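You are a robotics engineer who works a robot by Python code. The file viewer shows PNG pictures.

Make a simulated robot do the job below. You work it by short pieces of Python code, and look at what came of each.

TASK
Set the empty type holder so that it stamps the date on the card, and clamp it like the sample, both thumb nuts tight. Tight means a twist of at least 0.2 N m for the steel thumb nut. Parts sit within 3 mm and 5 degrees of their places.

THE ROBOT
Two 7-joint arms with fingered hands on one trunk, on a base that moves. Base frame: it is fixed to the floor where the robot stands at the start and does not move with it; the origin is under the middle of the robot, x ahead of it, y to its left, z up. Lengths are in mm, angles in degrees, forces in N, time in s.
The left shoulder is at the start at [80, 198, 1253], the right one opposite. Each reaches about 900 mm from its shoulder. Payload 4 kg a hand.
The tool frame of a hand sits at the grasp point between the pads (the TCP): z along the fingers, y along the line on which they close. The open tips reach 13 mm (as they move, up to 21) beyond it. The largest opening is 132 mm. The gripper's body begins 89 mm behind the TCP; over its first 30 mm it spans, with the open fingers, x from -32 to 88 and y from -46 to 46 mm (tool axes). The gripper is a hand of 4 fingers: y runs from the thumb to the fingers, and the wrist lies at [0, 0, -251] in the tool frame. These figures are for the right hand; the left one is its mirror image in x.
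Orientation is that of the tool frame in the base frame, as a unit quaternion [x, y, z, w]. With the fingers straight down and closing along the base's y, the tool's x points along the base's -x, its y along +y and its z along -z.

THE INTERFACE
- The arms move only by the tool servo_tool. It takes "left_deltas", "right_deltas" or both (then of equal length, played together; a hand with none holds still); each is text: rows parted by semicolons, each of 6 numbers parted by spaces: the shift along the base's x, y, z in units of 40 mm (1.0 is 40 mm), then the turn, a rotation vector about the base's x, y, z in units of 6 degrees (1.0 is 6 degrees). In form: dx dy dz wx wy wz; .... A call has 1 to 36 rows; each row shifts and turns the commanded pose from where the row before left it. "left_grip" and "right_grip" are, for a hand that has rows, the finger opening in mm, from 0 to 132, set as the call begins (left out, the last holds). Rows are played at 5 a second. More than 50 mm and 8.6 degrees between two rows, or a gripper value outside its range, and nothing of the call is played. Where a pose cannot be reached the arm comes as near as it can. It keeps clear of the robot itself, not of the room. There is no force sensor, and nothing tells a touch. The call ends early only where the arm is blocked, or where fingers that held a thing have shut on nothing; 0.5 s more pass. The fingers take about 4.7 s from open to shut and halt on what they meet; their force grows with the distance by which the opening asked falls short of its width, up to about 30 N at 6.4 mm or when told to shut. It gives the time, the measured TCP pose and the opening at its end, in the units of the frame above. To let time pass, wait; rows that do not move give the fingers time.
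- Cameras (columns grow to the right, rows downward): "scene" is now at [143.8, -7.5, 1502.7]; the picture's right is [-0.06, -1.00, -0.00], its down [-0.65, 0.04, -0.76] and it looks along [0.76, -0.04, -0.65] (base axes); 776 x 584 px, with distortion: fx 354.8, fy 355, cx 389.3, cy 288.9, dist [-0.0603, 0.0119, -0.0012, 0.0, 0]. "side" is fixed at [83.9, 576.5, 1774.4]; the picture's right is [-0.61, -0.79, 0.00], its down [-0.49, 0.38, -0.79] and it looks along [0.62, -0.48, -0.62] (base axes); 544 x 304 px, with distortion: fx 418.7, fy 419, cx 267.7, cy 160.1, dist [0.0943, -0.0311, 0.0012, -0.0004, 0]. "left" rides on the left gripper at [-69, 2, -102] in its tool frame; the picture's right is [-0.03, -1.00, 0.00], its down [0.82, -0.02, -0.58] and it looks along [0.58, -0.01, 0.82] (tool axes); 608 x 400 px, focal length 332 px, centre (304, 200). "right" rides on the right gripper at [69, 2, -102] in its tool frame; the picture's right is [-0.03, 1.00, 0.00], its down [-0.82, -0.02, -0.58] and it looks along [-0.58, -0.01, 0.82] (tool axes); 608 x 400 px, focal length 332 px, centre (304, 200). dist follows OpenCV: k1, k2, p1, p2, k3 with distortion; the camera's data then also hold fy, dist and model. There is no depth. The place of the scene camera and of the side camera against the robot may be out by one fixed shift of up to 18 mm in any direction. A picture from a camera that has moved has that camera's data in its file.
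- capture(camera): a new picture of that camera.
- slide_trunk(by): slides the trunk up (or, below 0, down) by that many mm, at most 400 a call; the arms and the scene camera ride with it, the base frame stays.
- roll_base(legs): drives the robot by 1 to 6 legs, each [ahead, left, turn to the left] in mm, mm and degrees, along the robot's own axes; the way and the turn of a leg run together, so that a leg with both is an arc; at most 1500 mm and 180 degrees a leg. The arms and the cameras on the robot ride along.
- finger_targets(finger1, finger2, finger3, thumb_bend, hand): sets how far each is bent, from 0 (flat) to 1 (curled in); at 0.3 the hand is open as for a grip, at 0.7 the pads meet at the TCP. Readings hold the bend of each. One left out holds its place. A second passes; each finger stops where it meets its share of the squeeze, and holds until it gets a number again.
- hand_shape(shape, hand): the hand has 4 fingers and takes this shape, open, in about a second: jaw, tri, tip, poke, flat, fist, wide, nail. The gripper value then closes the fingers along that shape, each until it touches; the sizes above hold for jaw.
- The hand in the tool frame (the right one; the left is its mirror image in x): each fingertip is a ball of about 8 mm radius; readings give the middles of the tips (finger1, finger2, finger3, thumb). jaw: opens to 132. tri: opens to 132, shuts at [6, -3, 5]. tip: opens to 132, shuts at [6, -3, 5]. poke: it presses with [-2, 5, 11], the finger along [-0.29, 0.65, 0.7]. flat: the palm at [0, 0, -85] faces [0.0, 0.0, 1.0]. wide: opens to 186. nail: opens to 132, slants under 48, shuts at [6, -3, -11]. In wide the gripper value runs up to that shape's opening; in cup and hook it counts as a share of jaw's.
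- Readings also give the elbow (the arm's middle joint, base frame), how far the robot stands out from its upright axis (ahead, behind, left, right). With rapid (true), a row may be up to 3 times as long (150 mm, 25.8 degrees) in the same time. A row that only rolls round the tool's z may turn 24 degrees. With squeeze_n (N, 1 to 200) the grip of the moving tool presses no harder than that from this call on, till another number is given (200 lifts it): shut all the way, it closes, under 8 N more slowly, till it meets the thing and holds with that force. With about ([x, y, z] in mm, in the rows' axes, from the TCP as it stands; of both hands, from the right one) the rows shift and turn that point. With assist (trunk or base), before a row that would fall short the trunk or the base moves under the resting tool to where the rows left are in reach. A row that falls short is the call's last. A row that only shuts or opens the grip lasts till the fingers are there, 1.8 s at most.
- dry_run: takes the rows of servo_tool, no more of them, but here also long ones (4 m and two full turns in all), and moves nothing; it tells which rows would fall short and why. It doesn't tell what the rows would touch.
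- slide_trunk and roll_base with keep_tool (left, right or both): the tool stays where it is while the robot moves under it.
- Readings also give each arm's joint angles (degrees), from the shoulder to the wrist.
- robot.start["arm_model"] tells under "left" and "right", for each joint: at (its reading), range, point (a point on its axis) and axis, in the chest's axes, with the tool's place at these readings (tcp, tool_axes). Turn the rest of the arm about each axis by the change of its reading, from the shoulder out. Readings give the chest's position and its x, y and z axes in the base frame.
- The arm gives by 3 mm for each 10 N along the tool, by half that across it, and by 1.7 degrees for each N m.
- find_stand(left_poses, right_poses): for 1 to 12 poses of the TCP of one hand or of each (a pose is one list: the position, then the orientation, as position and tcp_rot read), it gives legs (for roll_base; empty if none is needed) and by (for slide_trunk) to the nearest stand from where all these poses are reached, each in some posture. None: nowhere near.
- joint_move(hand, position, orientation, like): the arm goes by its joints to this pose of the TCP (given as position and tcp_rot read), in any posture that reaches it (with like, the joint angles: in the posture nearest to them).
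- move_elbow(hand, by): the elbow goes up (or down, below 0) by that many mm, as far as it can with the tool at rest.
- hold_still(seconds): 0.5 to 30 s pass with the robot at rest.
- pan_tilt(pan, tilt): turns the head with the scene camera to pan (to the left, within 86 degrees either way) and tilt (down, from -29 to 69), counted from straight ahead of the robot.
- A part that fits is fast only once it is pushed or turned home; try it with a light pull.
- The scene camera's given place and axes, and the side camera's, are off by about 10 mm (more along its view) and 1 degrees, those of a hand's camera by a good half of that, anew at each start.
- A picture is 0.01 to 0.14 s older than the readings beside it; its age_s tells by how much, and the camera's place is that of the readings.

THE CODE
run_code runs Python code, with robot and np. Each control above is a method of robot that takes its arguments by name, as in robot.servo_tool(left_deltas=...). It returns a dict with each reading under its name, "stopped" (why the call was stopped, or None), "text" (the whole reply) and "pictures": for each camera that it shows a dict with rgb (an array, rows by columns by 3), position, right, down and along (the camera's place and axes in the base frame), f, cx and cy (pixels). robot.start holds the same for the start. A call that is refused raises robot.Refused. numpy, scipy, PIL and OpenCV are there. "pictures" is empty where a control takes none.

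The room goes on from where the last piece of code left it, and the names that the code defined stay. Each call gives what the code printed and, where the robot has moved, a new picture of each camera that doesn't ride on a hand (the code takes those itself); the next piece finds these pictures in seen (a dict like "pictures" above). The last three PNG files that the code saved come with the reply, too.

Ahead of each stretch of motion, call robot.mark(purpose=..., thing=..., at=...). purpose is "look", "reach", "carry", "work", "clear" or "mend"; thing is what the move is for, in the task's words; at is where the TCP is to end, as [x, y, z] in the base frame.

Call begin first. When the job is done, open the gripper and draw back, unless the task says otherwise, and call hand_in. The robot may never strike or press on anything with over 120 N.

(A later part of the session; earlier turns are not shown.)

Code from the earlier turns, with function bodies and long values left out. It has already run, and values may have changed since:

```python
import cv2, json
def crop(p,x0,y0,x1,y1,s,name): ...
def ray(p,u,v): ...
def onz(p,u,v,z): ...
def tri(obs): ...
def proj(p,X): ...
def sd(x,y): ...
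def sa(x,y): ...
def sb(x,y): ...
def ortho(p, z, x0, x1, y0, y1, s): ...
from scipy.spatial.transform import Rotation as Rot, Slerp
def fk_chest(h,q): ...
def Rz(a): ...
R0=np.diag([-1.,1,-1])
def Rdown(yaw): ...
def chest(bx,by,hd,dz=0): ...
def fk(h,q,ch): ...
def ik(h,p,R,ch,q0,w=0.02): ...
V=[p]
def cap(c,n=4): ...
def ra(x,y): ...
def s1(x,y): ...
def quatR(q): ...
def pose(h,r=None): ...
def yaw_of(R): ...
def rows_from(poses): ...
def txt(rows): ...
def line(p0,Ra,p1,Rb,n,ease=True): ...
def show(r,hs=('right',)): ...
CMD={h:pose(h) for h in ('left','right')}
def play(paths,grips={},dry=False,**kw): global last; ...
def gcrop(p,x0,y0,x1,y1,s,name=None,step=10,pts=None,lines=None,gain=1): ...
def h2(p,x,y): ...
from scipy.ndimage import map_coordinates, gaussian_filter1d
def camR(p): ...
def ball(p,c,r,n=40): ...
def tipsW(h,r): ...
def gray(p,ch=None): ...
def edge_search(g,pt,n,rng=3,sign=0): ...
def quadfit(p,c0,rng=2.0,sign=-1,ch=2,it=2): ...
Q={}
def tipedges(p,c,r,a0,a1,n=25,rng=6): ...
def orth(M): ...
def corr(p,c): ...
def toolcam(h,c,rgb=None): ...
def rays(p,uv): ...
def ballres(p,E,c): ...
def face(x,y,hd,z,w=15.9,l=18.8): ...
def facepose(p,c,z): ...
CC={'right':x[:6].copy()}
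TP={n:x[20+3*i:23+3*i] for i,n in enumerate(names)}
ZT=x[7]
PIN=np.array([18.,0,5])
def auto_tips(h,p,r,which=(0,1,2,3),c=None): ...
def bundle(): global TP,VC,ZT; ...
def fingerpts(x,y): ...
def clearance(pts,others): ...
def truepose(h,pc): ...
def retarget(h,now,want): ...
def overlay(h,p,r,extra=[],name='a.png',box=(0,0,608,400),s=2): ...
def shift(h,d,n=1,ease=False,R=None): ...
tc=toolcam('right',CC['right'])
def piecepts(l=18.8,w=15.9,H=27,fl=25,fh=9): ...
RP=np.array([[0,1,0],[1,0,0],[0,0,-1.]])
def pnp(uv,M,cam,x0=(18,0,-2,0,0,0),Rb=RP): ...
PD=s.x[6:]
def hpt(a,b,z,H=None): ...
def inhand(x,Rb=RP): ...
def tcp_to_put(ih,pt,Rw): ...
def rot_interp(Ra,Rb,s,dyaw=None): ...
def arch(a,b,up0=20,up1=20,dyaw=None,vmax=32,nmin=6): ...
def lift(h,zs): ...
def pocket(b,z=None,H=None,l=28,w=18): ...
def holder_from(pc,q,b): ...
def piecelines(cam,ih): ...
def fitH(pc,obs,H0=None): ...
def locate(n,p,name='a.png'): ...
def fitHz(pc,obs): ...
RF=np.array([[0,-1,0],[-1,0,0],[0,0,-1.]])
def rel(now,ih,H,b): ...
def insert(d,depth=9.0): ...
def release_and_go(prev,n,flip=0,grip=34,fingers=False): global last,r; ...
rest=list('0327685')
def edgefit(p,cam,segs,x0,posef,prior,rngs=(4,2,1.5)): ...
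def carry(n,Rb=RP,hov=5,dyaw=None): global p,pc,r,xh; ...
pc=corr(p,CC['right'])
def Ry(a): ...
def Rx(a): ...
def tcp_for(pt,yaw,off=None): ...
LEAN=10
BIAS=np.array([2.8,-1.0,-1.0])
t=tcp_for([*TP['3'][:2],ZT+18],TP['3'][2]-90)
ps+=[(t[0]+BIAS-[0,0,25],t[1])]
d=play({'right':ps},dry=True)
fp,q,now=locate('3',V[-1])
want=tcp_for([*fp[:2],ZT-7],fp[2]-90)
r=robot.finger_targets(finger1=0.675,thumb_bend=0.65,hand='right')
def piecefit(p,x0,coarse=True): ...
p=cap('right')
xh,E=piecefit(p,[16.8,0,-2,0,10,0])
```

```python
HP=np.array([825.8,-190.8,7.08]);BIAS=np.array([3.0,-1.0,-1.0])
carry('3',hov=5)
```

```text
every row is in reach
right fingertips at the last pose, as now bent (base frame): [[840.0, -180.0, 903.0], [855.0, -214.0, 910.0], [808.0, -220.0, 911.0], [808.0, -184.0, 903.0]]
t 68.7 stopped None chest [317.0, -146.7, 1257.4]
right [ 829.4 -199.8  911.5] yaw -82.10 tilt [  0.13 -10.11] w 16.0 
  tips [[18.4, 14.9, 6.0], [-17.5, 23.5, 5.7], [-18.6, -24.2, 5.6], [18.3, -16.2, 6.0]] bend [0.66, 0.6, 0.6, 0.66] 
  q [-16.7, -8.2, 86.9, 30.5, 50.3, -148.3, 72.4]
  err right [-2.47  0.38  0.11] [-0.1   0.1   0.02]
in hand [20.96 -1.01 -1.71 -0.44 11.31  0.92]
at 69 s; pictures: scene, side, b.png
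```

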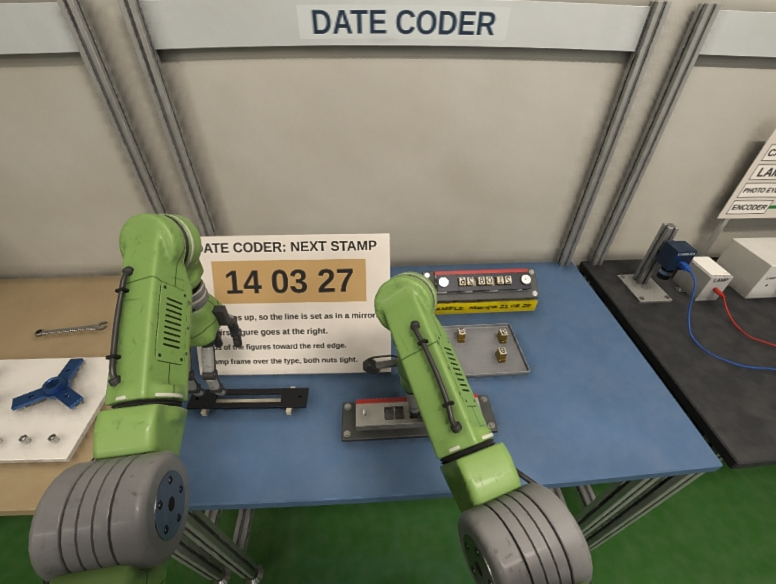

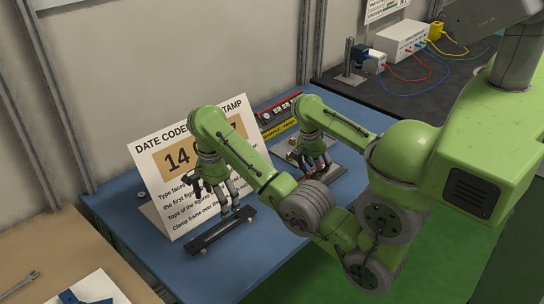

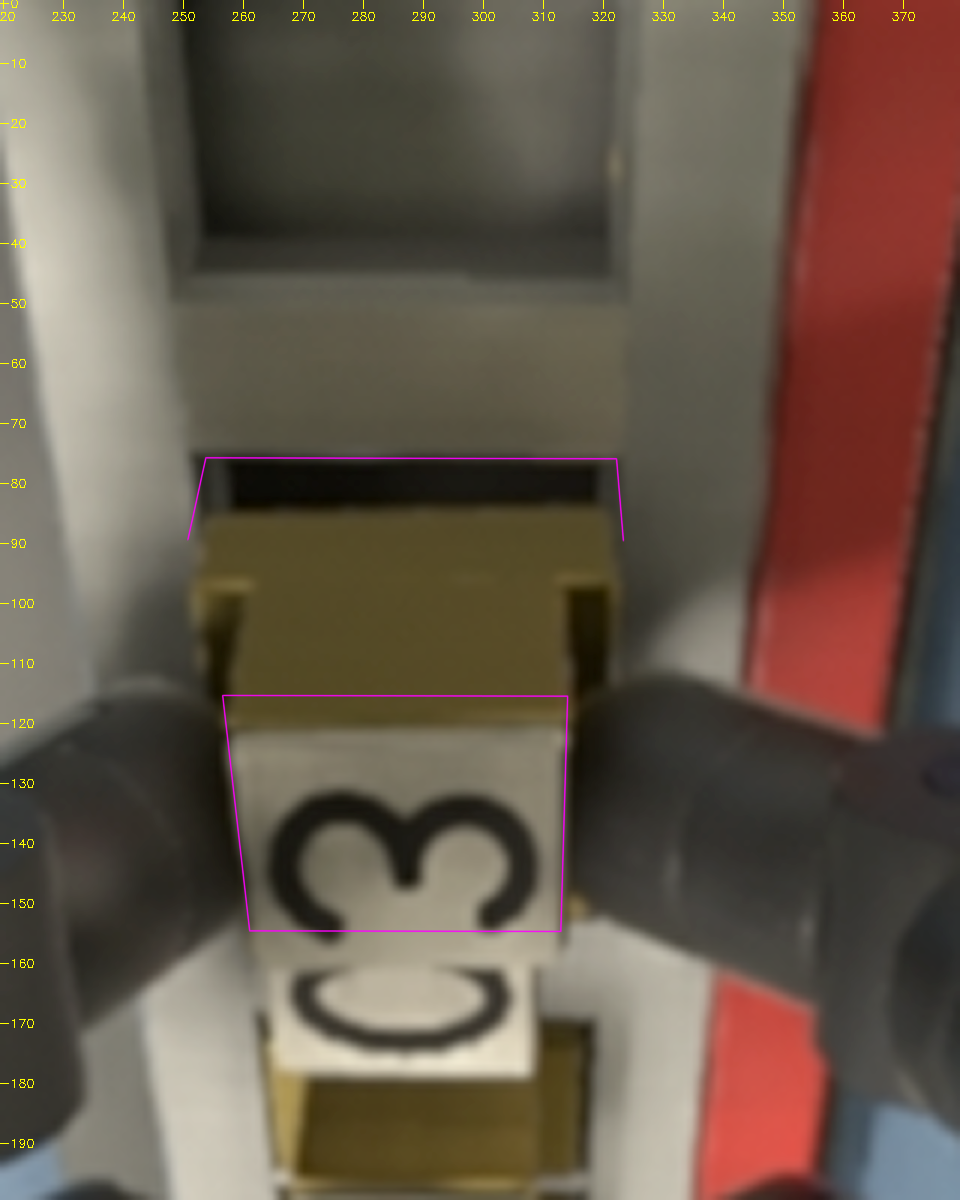

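```python
uv=np.array([(314.5,120.3),(313,160.3),(261,161),(257,121),(254,84.7),(320.5,83.7),(250.8,96.5),(322.5,95.5)])
xh,e=pnp(uv,piecepts(*PD),tc);print(xh,e)
obs=[((-14,19),(251,75.5)),((14,19),(323,76)),((-14,29),(248,49.7)),((14,29),(324.3,50.3)),((14,-29),(318.7,169.3)),((-14,-29),(262,168.3))]
Hz=fitHz(pc,obs);now=truepose('right',pc);d=rel(now,inhand(xh),Hz,10)
assert np.abs(d[:2]).max()<2
def insert2(now,ih,Hz,b,depth=8.6):
    d=rel(now,ih,Hz,b)
    hs=[d[2]-.5,max(1.5,d[2]/2),-1,-4,-7,-depth]
    return play({'right':[retarget('right',now,tcp_to_put(ih,hpt(0,b,Hz[3]+27.5+h,Hz),Rz(Hz[2]))) for h in hs]})
r=insert2(now,inhand(xh),Hz,10)
p=cap('right');pc=corr(p,CC['right'])
gcrop(p,220,40,380,260,5,'b.png',gain=1.2,lines=piecelines(tc,inhand(xh)))
```

```text
[19.29 -0.97 -2.43  0.44  8.31  0.58] 0.34450675401611486
H [ 825.46 -190.63    7.11  878.28] rms 0.42819198767704114
bottom rel [ 0.3  -0.3   4.79] rot [-1.73  1.74  0.24]
bottom rel [ 0.3  -0.3   4.79] rot [-1.73  1.74  0.24]
t 70.2 stopped None chest [316.9, -146.7, 1257.4]
right [ 827.5 -199.7  897.1] yaw -82.60 tilt [ 1.59 -8.24] w 16.0 
  tips [[18.4, 14.9, 6.0], [-17.5, 23.5, 5.7], [-18.6, -24.2, 5.6], [18.3, -16.2, 6.0]] bend [0.66, 0.6, 0.6, 0.66] 
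  q [-16.1, -11.6, 85.2, 35.8, 48.0, -143.9, 69.3]
  err right [-3.21  1.19 -0.37] [-0.14  0.07 -0.09]
at 70 s; pictures: scene, side, b.png
```

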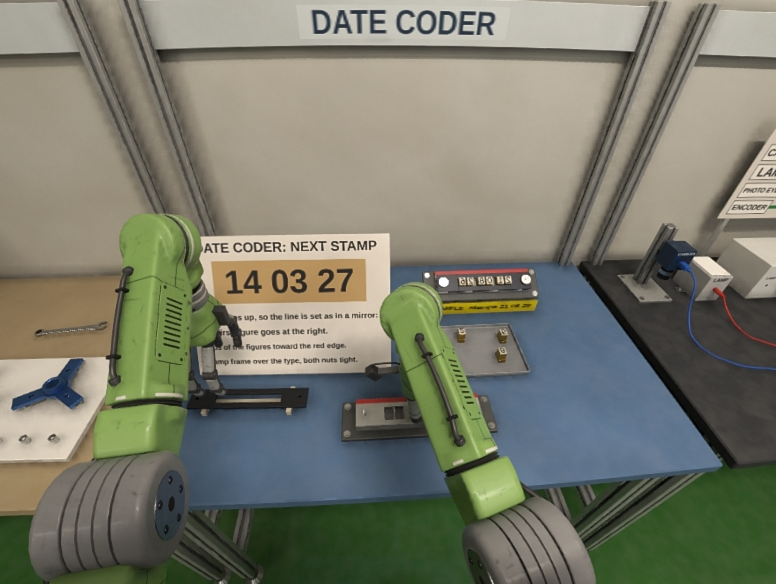

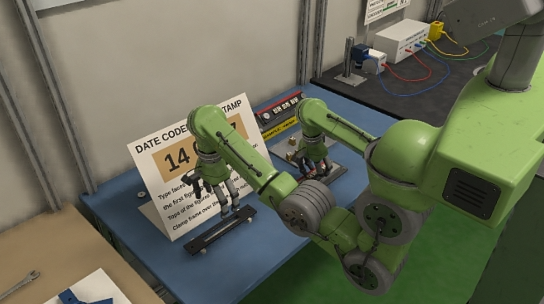

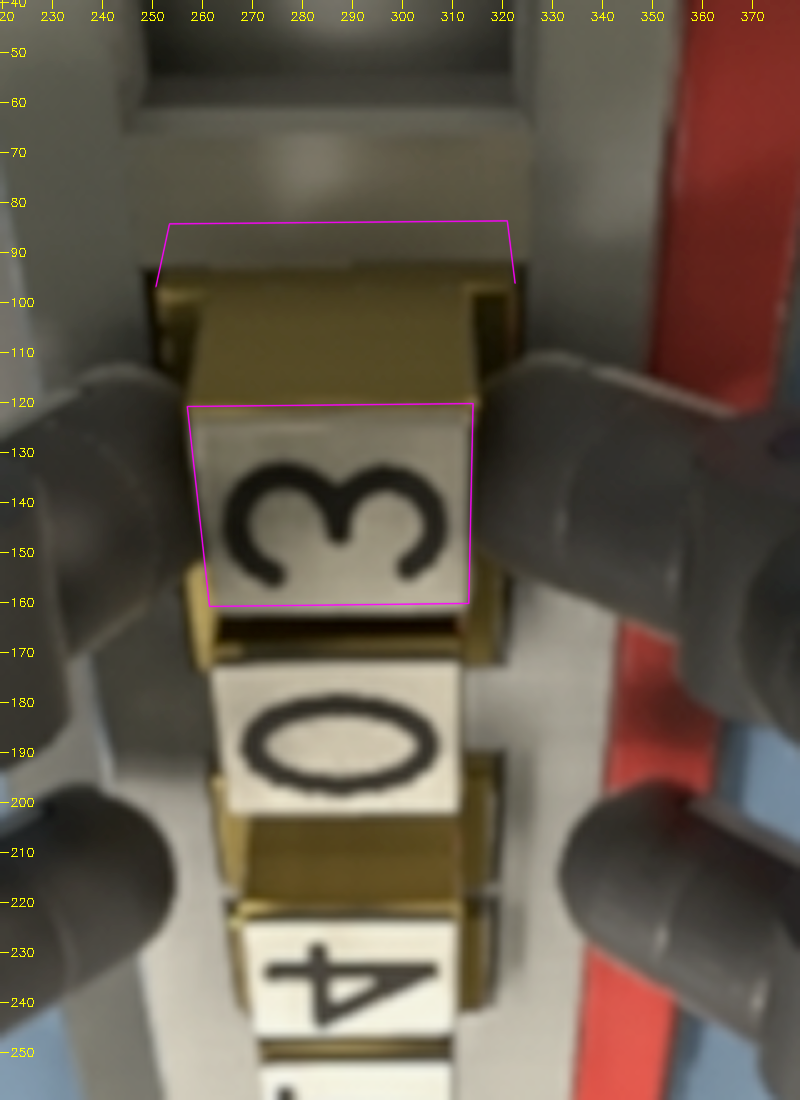

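```python
rest.remove('3');LEAN=0;TP['2'][2]=-174.2
release_and_go('3','2',flip=180,grip=33,fingers=True)
fp,q,now=locate('2',V[-1])
```

```text
t 72.1 stopped None chest [316.7, -146.6, 1257.4]
right [ 827.1 -198.9  921.8] yaw -82.52 tilt [ 1.67 -8.15] w 32.4 
  tips [[18.4, 24.2, 5.0], [-17.5, 23.5, 5.7], [-18.6, -24.2, 5.6], [18.0, -23.9, 4.8]] bend [0.6, 0.6, 0.6, 0.6] 
  q [-16.2, -11.4, 90.3, 32.3, 50.9, -147.6, 72.0]
  err right [-3.61  1.99  0.33] [-0.04  0.   -0.01]
t 75.4 stopped None chest [317.4, -147.5, 1253.1]
right [1044.6 -308.5  903.2] yaw -83.84 tilt [-0.15 -0.17] w 32.4 
  tips [[18.4, 24.2, 5.0], [-18.2, 25.0, 4.7], [-18.6, -24.2, 5.6], [18.0, -23.9, 4.8]] bend [0.6, 0.6, 0.6, 0.6] 
  q [4.4, 61.1, 16.3, 16.7, 38.3, -115.5, 34.8]
  err right [-2.3   3.53  1.83] [-0.17  0.15  0.36]
2 seen [1041.71 -293.52 -175.88] 18.41627960951101 15.45988617045828 was [1042.08 -293.12 -174.2 ]
at 75 s; pictures: scene, side, c.png, b.png, a.png
```

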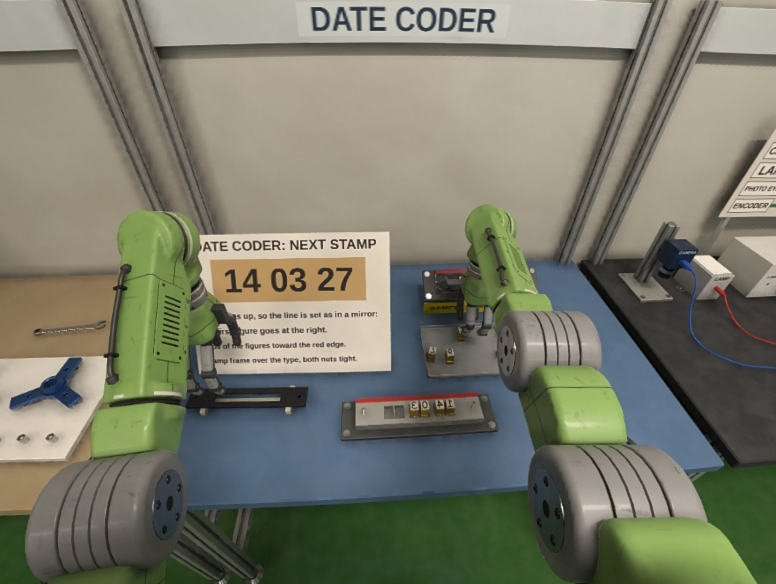

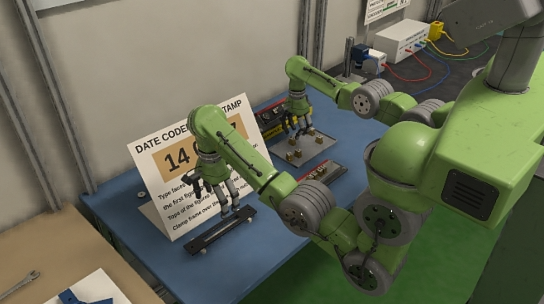

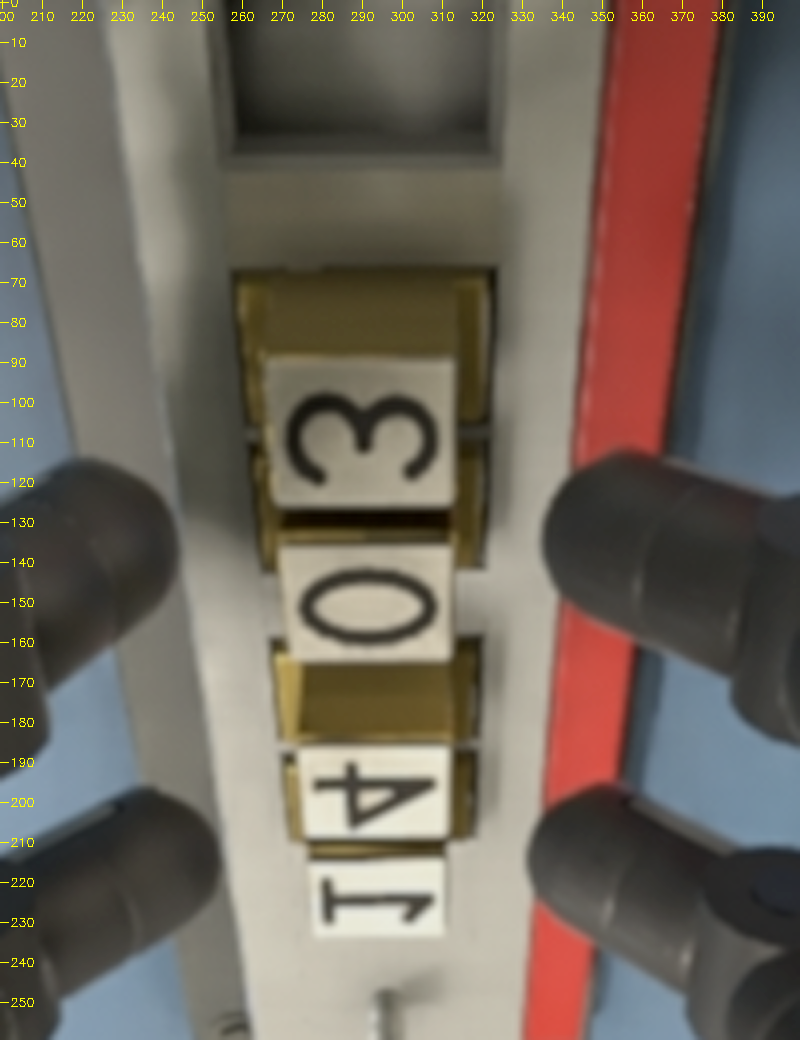

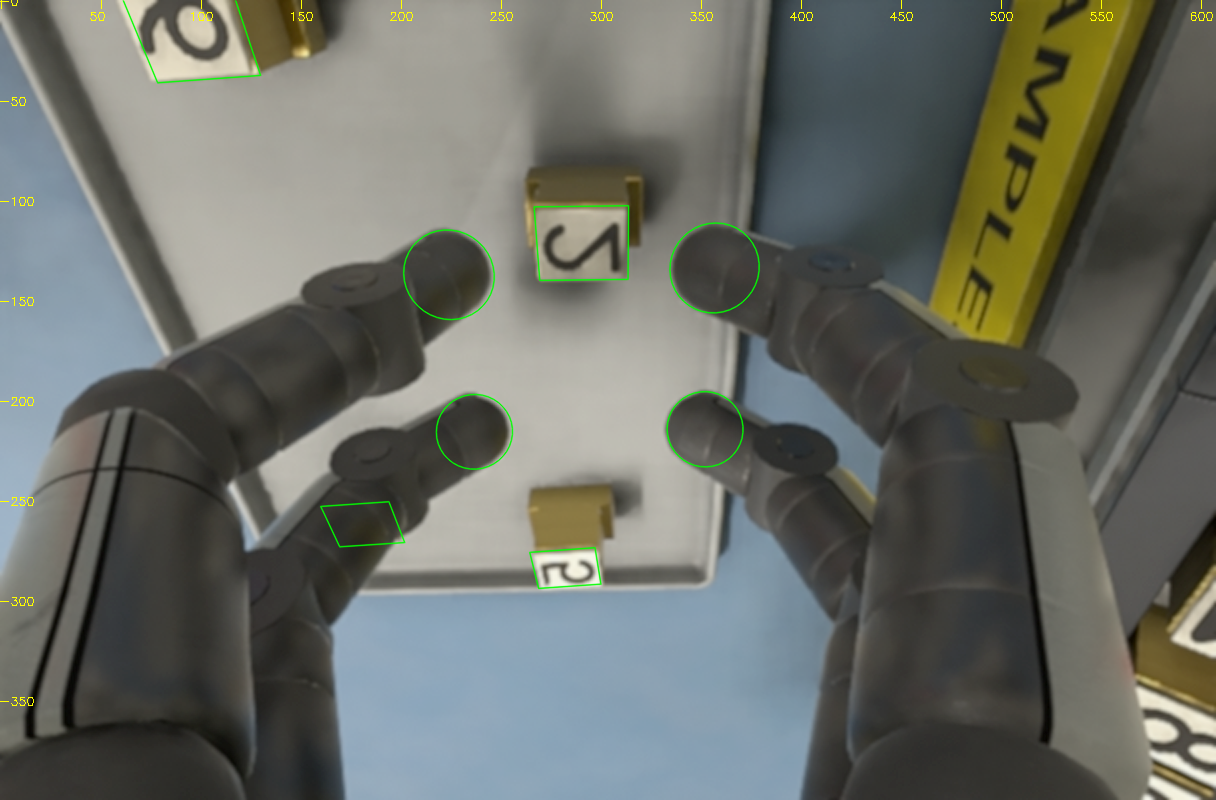

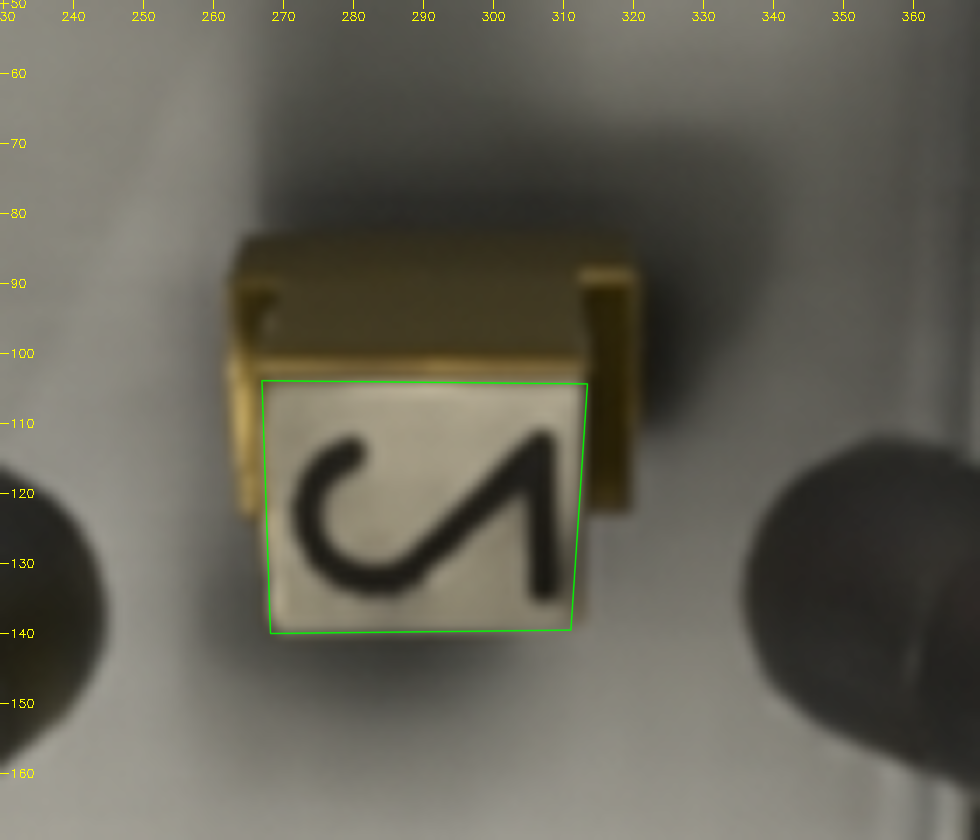

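```python
fp=np.array([1041.9,-293.2,-174.4])
want=tcp_for([*fp[:2],ZT-7],fp[2]+90)
r=play({'right':line(*CMD['right'],*retarget('right',now,want),4)})
r=play({'right':[CMD['right']]},{'right':13},squeeze_n=12)
p=cap('right');xh,E=piecefit(p,[18,-0.5,-2.3,0,0,0])
overlay('right',p,r,piecelines(tc,inhand(xh)),box=(220,70,370,190),s=7,name='a.png')
assert 14<r['right_gripper_width']<19 and np.abs(xh[3:]).max()<2.5 and abs(xh[0]-18)<2
BIAS=np.array([3.0,-2.0,-1.0])
carry('2',RF,hov=5)
```

```text
t 76.6 stopped None chest [317.4, -147.4, 1253.2]
right [1044.5 -311.7  876.9] yaw -84.57 tilt [ 0.25 -0.07] w 32.4 
  tips [[18.4, 24.2, 5.0], [-18.2, 25.0, 4.7], [-18.6, -24.2, 5.6], [18.0, -23.9, 4.8]] bend [0.6, 0.6, 0.6, 0.6] 
  q [4.7, 61.5, 12.1, 17.6, 35.8, -110.7, 32.6]
  err right [-1.99  2.35  0.65] [-0.24 -0.03  0.01]
t 78.1 stopped None chest [317.4, -147.4, 1253.1]
right [1044.3 -312.3  875.6] yaw -84.57 tilt [ 0.17 -0.15] w 14.1 
  tips [[17.6, 15.4, 3.5], [-17.7, 4.8, 0.5], [-17.9, -6.3, 0.8], [17.4, -14.0, 4.8]] bend [0.66, 0.72, 0.72, 0.65] 
  q [4.7, 61.1, 12.5, 17.7, 35.8, -110.9, 32.7]
  err right [-2.19  1.75 -0.65] [-0.33  0.05  0.01]
in hand [19.1   0.34 -4.35 -0.64 -0.65 -1.12]
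every row is in reach
right fingertips at the last pose, as now bent (base frame): [[807.0, -154.0, 902.0], [813.0, -117.0, 905.0], [825.0, -116.0, 905.0], [836.0, -151.0, 902.0]]
t 85.6 stopped None chest [316.2, -146.8, 1254.4]
right [ 820.9 -134.5  906.4] yaw 95.91 tilt [ 0.43 -0.55] w 13.5 
  tips [[18.2, 17.2, 6.2], [-17.8, 12.7, 4.5], [-17.8, -14.3, 5.1], [17.8, -15.8, 6.4]] bend [0.65, 0.68, 0.66, 0.66] 
  q [-20.0, -2.1, 67.0, 53.1, 71.6, -162.0, -87.0]
  err right [-1.62  1.6   0.46] [ 0.03  0.28 -0.05]
in hand [19.69  0.34 -3.64 -2.82  3.39 -1.03]
at 86 s; pictures: scene, side, a.png, b.png
```

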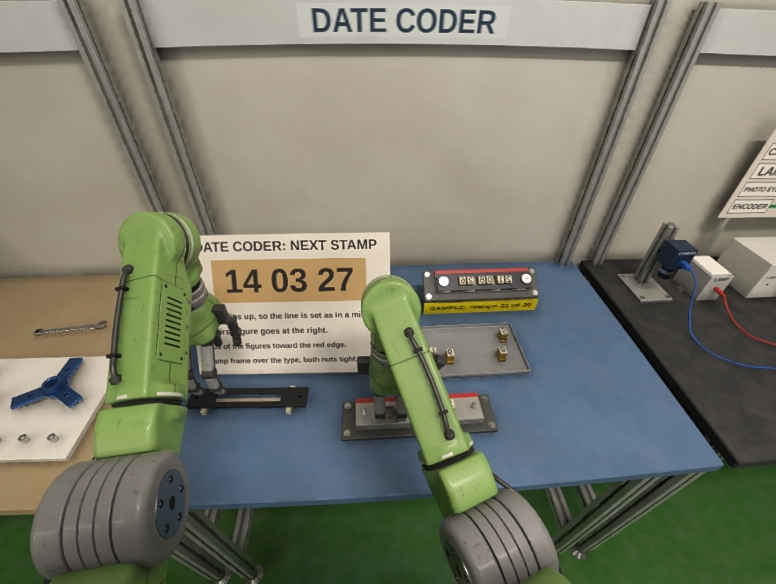

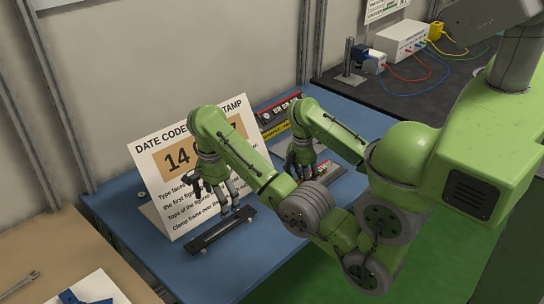

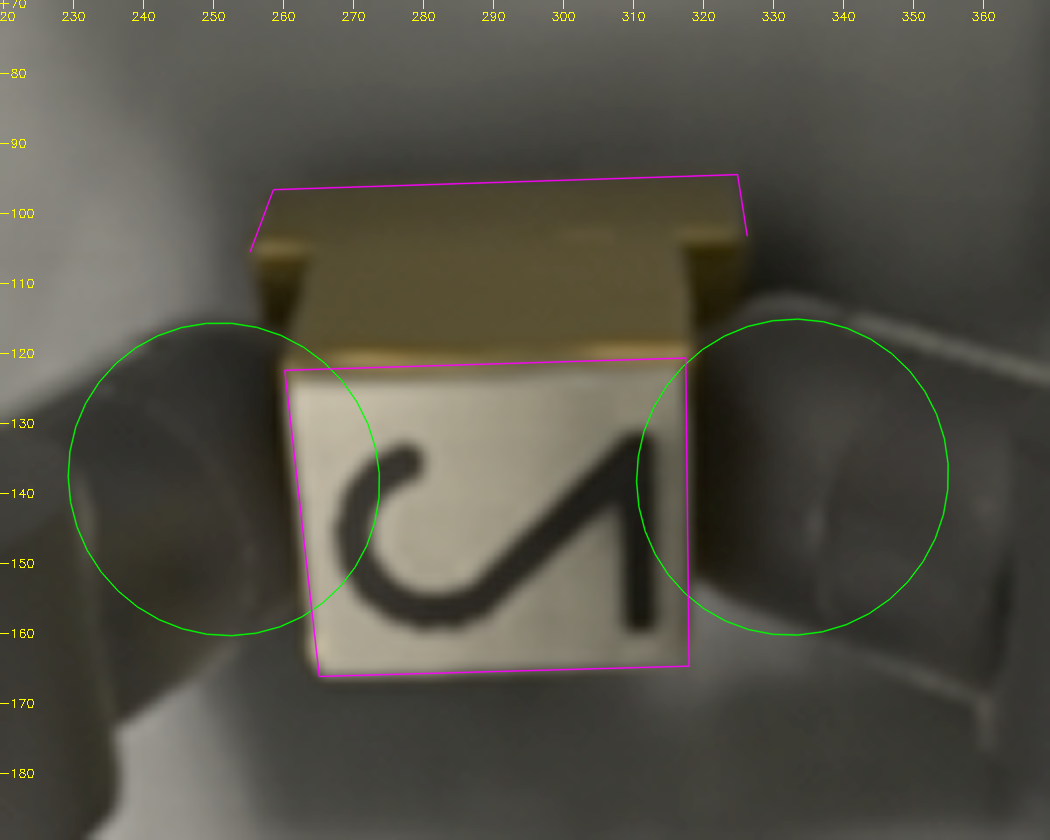

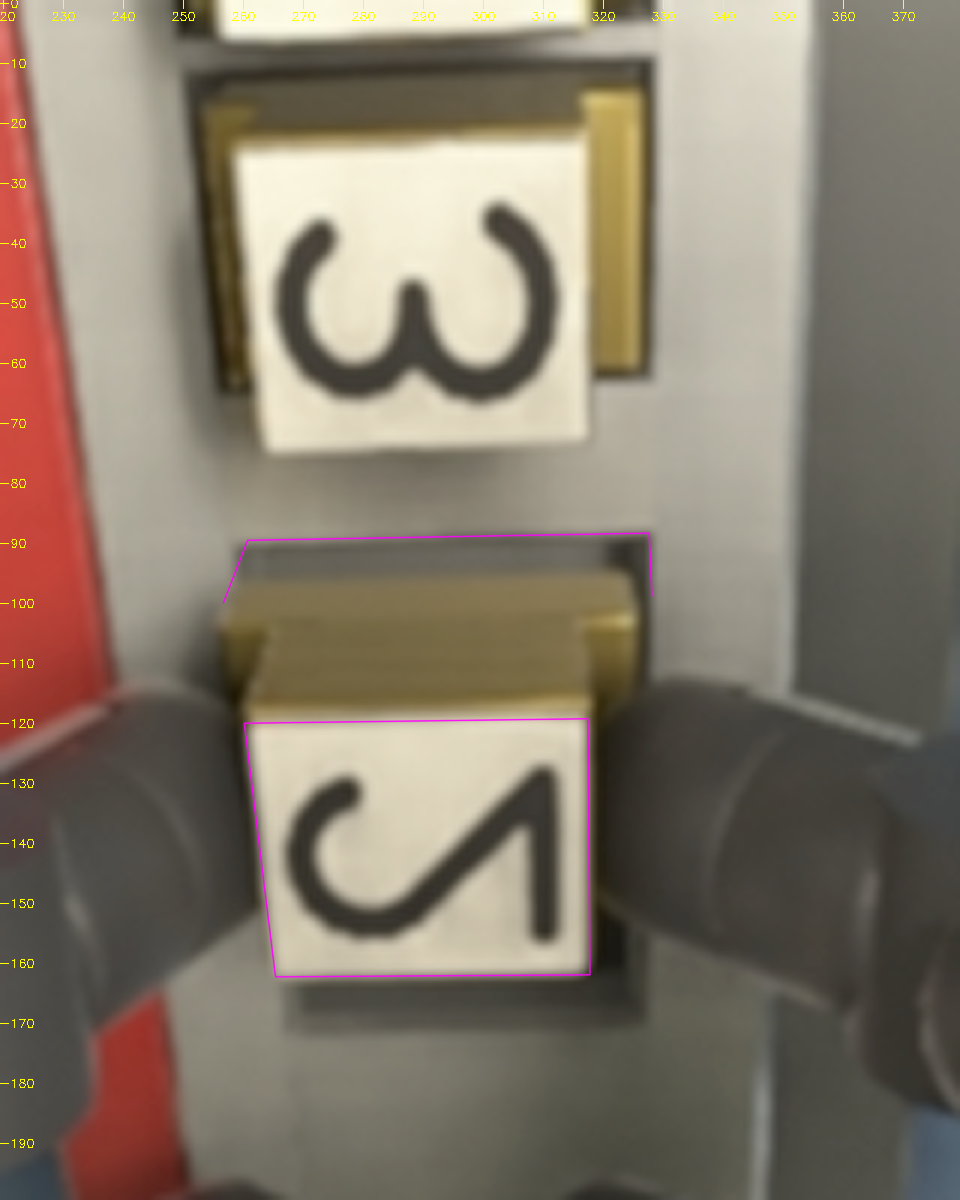

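```python
uv=np.array([(317.8,117.3),(317.8,162),(265.3,162.5),(260.2,118.5),(259,96.5),(324,95),(255.3,103.8),(326,102.5)])
xh,e=pnp(uv,piecepts(*PD),tc);print(xh,e)
obs=[((14,1),(250,11.3)),((-14,1),(328.5,9)),((14,19),(256,65.3)),((-14,19),(328.2,62.6)),((14,29),(258.3,90.5)),((-14,29),(328,88.7)),((14,67),(266.7,171.8)),((-14,67),(327.3,170.6))]
Hz=fitHz(pc,obs);now=truepose('right',pc);d=rel(now,inhand(xh,RF),Hz,38)
assert np.abs(d[:2]).max()<2.5
r=insert2(now,inhand(xh,RF),Hz,38)
p=cap('right');pc=corr(p,CC['right'])
gcrop(p,220,10,380,230,5,'b.png',gain=1.2,lines=piecelines(tc,inhand(xh)))
```

```text
[19.73  0.35 -3.   -0.16 -3.16 -0.42] 0.276262010720268
H [ 826.61 -190.43    6.93  878.57] rms 0.3202547343158988
bottom rel [0.69 0.5  3.6 ] rot [ 2.48 -0.38 -0.52]
bottom rel [0.69 0.5  3.6 ] rot [ 2.48 -0.38 -0.52]
t 87.3 stopped None chest [316.2, -148.1, 1257.8]
right [ 819.3 -133.3  894. ] yaw 96.41 tilt [ 0.66 -3.05] w 12.3 
  tips [[18.4, 16.2, 6.2], [-17.9, 10.6, 4.1], [-18.9, -13.3, 4.7], [17.8, -15.8, 6.4]] bend [0.65, 0.68, 0.67, 0.66] 
  q [-21.5, -2.6, 66.8, 50.7, 63.2, -155.5, -93.0]
  err right [-2.46  2.35  1.09] [ 0.03 -0.01 -0.09]
at 87 s; pictures: scene, side, b.png
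```

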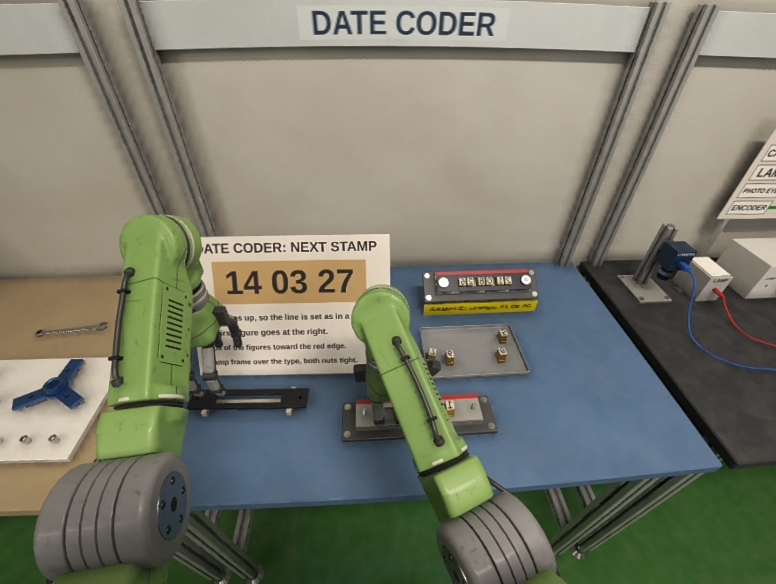

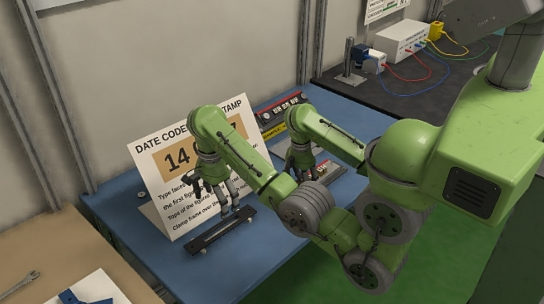

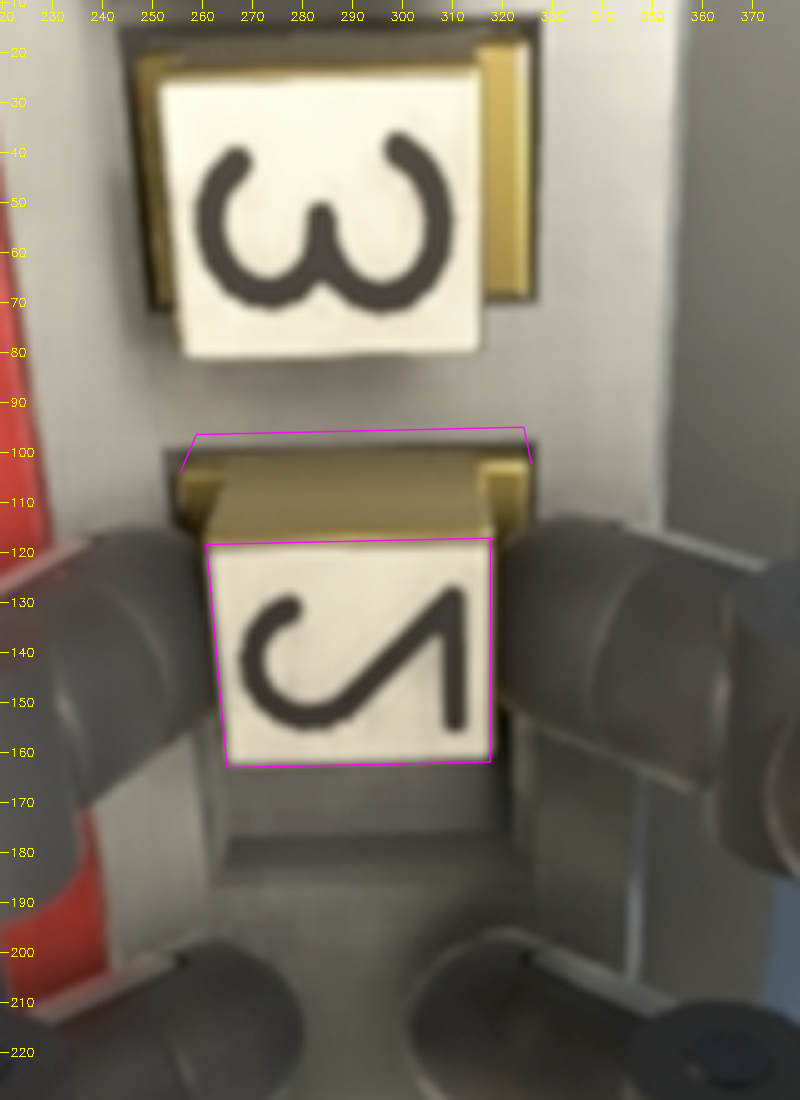

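```python
rest.remove('2');BIAS=np.array([2.5,-2.0,-0.8])
release_and_go('2','7',flip=0,grip=33)
fp,q,now=locate('7',V[-1])
```

```text
t 88.7 stopped None chest [316.0, -148.0, 1257.8]
right [ 819.4 -133.7  894. ] yaw 96.41 tilt [ 0.66 -3.05] w 33.5 
  tips [[17.5, 24.4, 5.2], [-17.6, 24.6, 5.0], [-17.9, -24.1, 4.6], [17.5, -25.3, 5.1]] bend [0.6, 0.6, 0.6, 0.6] 
  q [-21.4, -2.6, 66.8, 50.7, 63.2, -155.6, -93.0]
  err right [-2.36  1.95  1.09] [ 0.03 -0.01 -0.09]
t 89.5 stopped None chest [315.9, -148.0, 1257.8]
right [ 818.1 -133.7  918.6] yaw 96.41 tilt [ 0.66 -3.05] w 34.0 
  tips [[17.5, 24.4, 5.2], [-17.6, 24.6, 5.0], [-18.0, -25.3, 5.3], [17.5, -25.3, 5.1]] bend [0.6, 0.6, 0.6, 0.6] 
  q [-21.5, -3.3, 73.6, 45.8, 66.4, -159.2, -89.8]
  err right [-3.66  1.95  1.69] [ 0.03 -0.01 -0.09]
t 91.8 stopped None chest [316.7, -149.3, 1261.8]
right [ 979.7 -205.   901.9] yaw 78.55 tilt [ 0.16 -0.02] w 34.0 
  tips [[17.5, 24.4, 5.2], [-17.6, 24.6, 5.0], [-18.0, -25.3, 5.3], [17.5, -25.3, 5.1]] bend [0.6, 0.6, 0.6, 0.6] 
  q [-6.2, 35.9, 36.7, 32.9, 49.0, -132.9, -106.6]
  err right [-2.1   0.83  0.33] [-0.02 -0.16 -0.04]
7 seen [ 974.73 -219.98  169.32] 18.64460869521023 15.629699746948713 was [ 975.74 -221.48  168.59]
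at 92 s; pictures: scene, side, c.png, b.png, a.png
```

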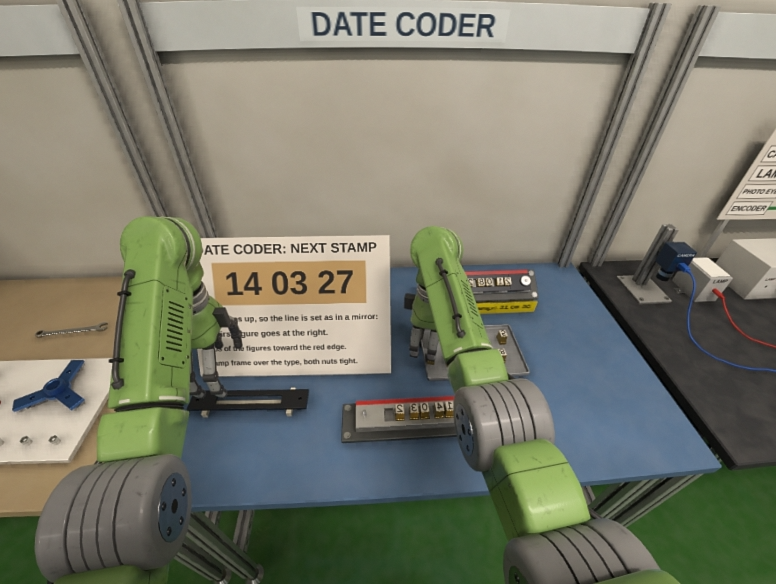

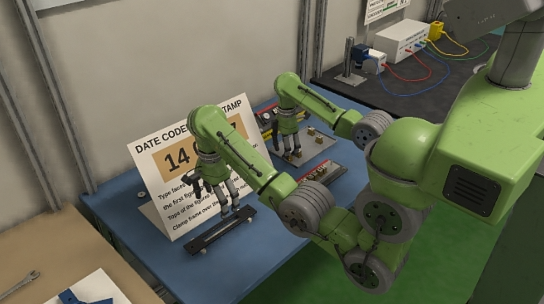

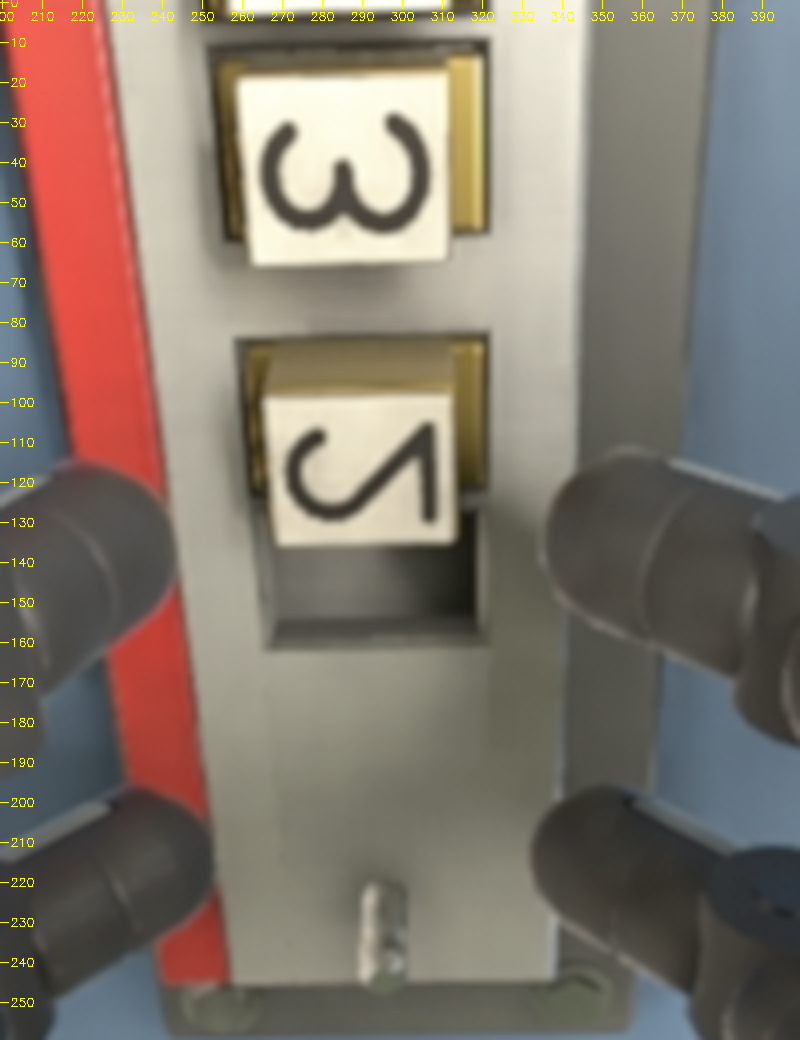

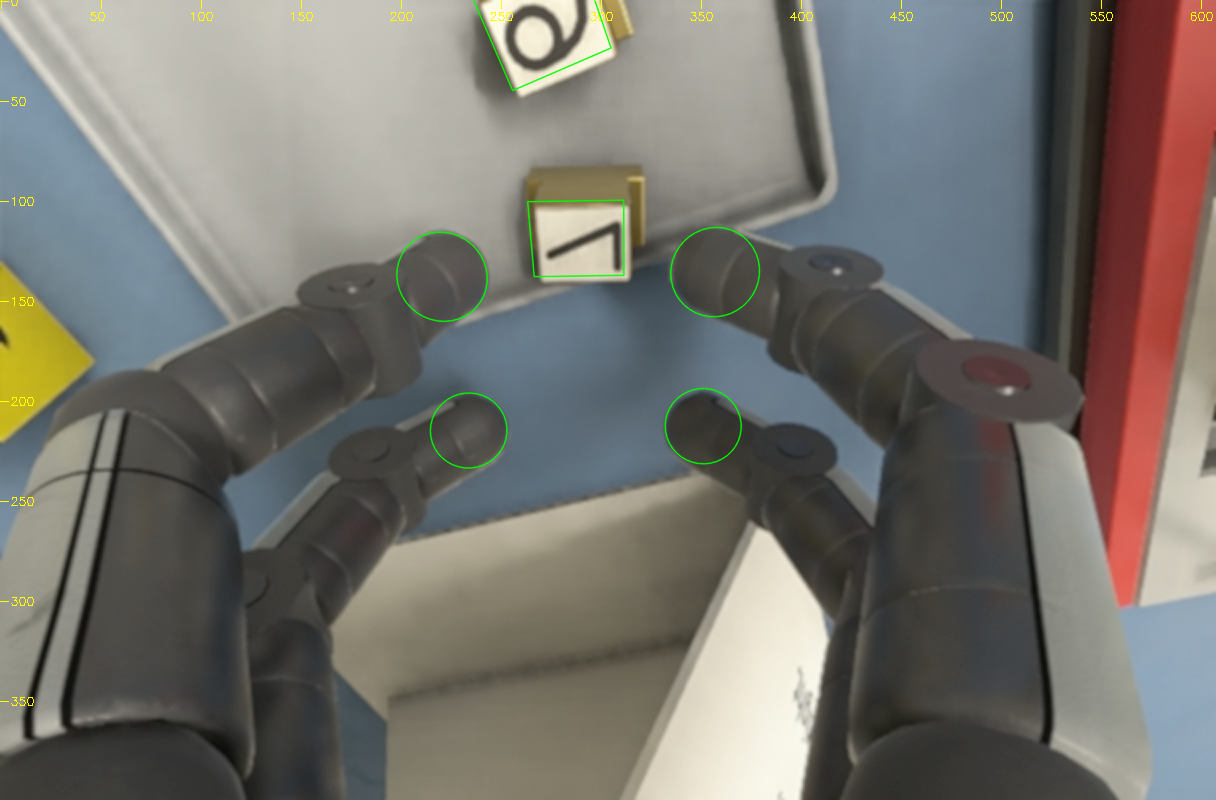

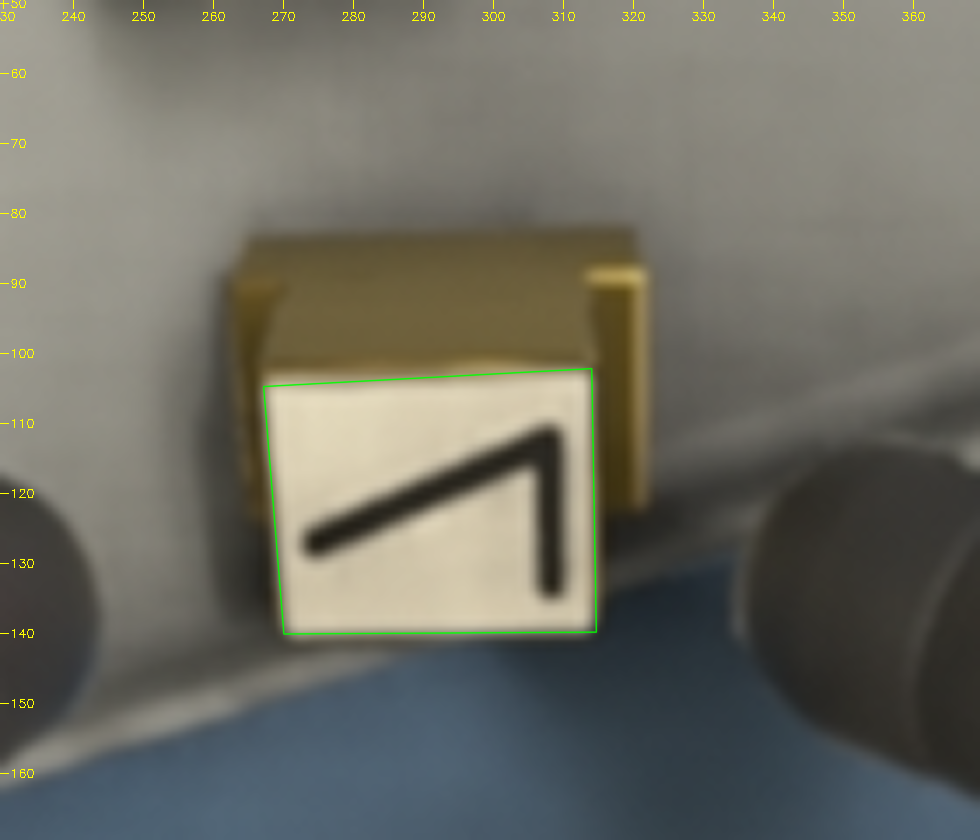

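```python
V7=V[-1]
want=tcp_for([fp[0],fp[1]-.2,ZT-7],169.0-90)
r=play({'right':line(*CMD['right'],*retarget('right',now,want),4)})
r=robot.finger_targets(finger1=0.675,thumb_bend=0.65,hand='right');last=r;show(r)
p=cap('right');xh,E=piecefit(p,[18,-0.5,-2.3,0,0,0])
overlay('right',p,r,piecelines(tc,inhand(xh)),box=(220,70,370,190),s=7,name='a.png')
assert 14<r['right_gripper_width']<19 and np.abs(xh[3:]).max()<2.5 and abs(xh[0]-18)<2
xh[1]+=0.7;xh[3]+=1.3
BIAS=np.array([2.8,-1.2,-0.5])
carry('7',RP,hov=5)
```

```text
t 93.1 stopped None chest [316.5, -149.2, 1261.8]
right [ 978.2 -203.7  879.3] yaw 79.13 tilt [-0.07  0.09] w 34.0 
  tips [[17.5, 24.4, 5.2], [-17.6, 24.6, 5.0], [-18.0, -25.3, 5.3], [17.5, -25.3, 5.1]] bend [0.6, 0.6, 0.6, 0.6] 
  q [-6.3, 36.0, 34.7, 31.3, 45.5, -127.6, -110.4]
  err right [-3.73  0.75  1.32] [ 0.26 -0.14  0.07]
t 94.3 stopped None chest [316.5, -149.2, 1261.8]
right [ 978.1 -203.6  879.4] yaw 78.97 tilt [-0.07  0.09] w 17.0 
  tips [[18.3, 15.4, 5.8], [-17.6, 24.6, 5.0], [-18.0, -25.3, 5.3], [18.9, -17.1, 6.5]] bend [0.66, 0.6, 0.6, 0.65] 
  q [-6.3, 36.0, 34.7, 31.4, 45.5, -127.6, -110.4]
in hand [17.45 -1.35 -0.44 -0.18 -0.07  0.14]
every row is in reach
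right fingertips at the last pose, as now bent (base frame): [[835.0, -131.0, 906.0], [848.0, -165.0, 907.0], [799.0, -172.0, 906.0], [803.0, -134.0, 905.0]]
t 100.3 stopped None chest [315.7, -148.9, 1249.6]
right [ 820.6 -152.1  911. ] yaw -82.62 tilt [0.81 0.05] w 15.8 
  tips [[18.7, 14.1, 5.8], [-17.6, 24.6, 5.0], [-18.0, -25.3, 5.3], [17.1, -16.5, 5.7]] bend [0.66, 0.6, 0.6, 0.66] 
  q [-17.7, -11.5, 94.3, 25.9, 52.0, -137.7, 69.5]
  err right [-3.7  -0.43  0.45] [-0.16  0.29  0.16]
in hand [17.5  -1.72 -0.66 -2.52  0.11  0.05]
at 100 s; pictures: scene, side, a.png, b.png
```

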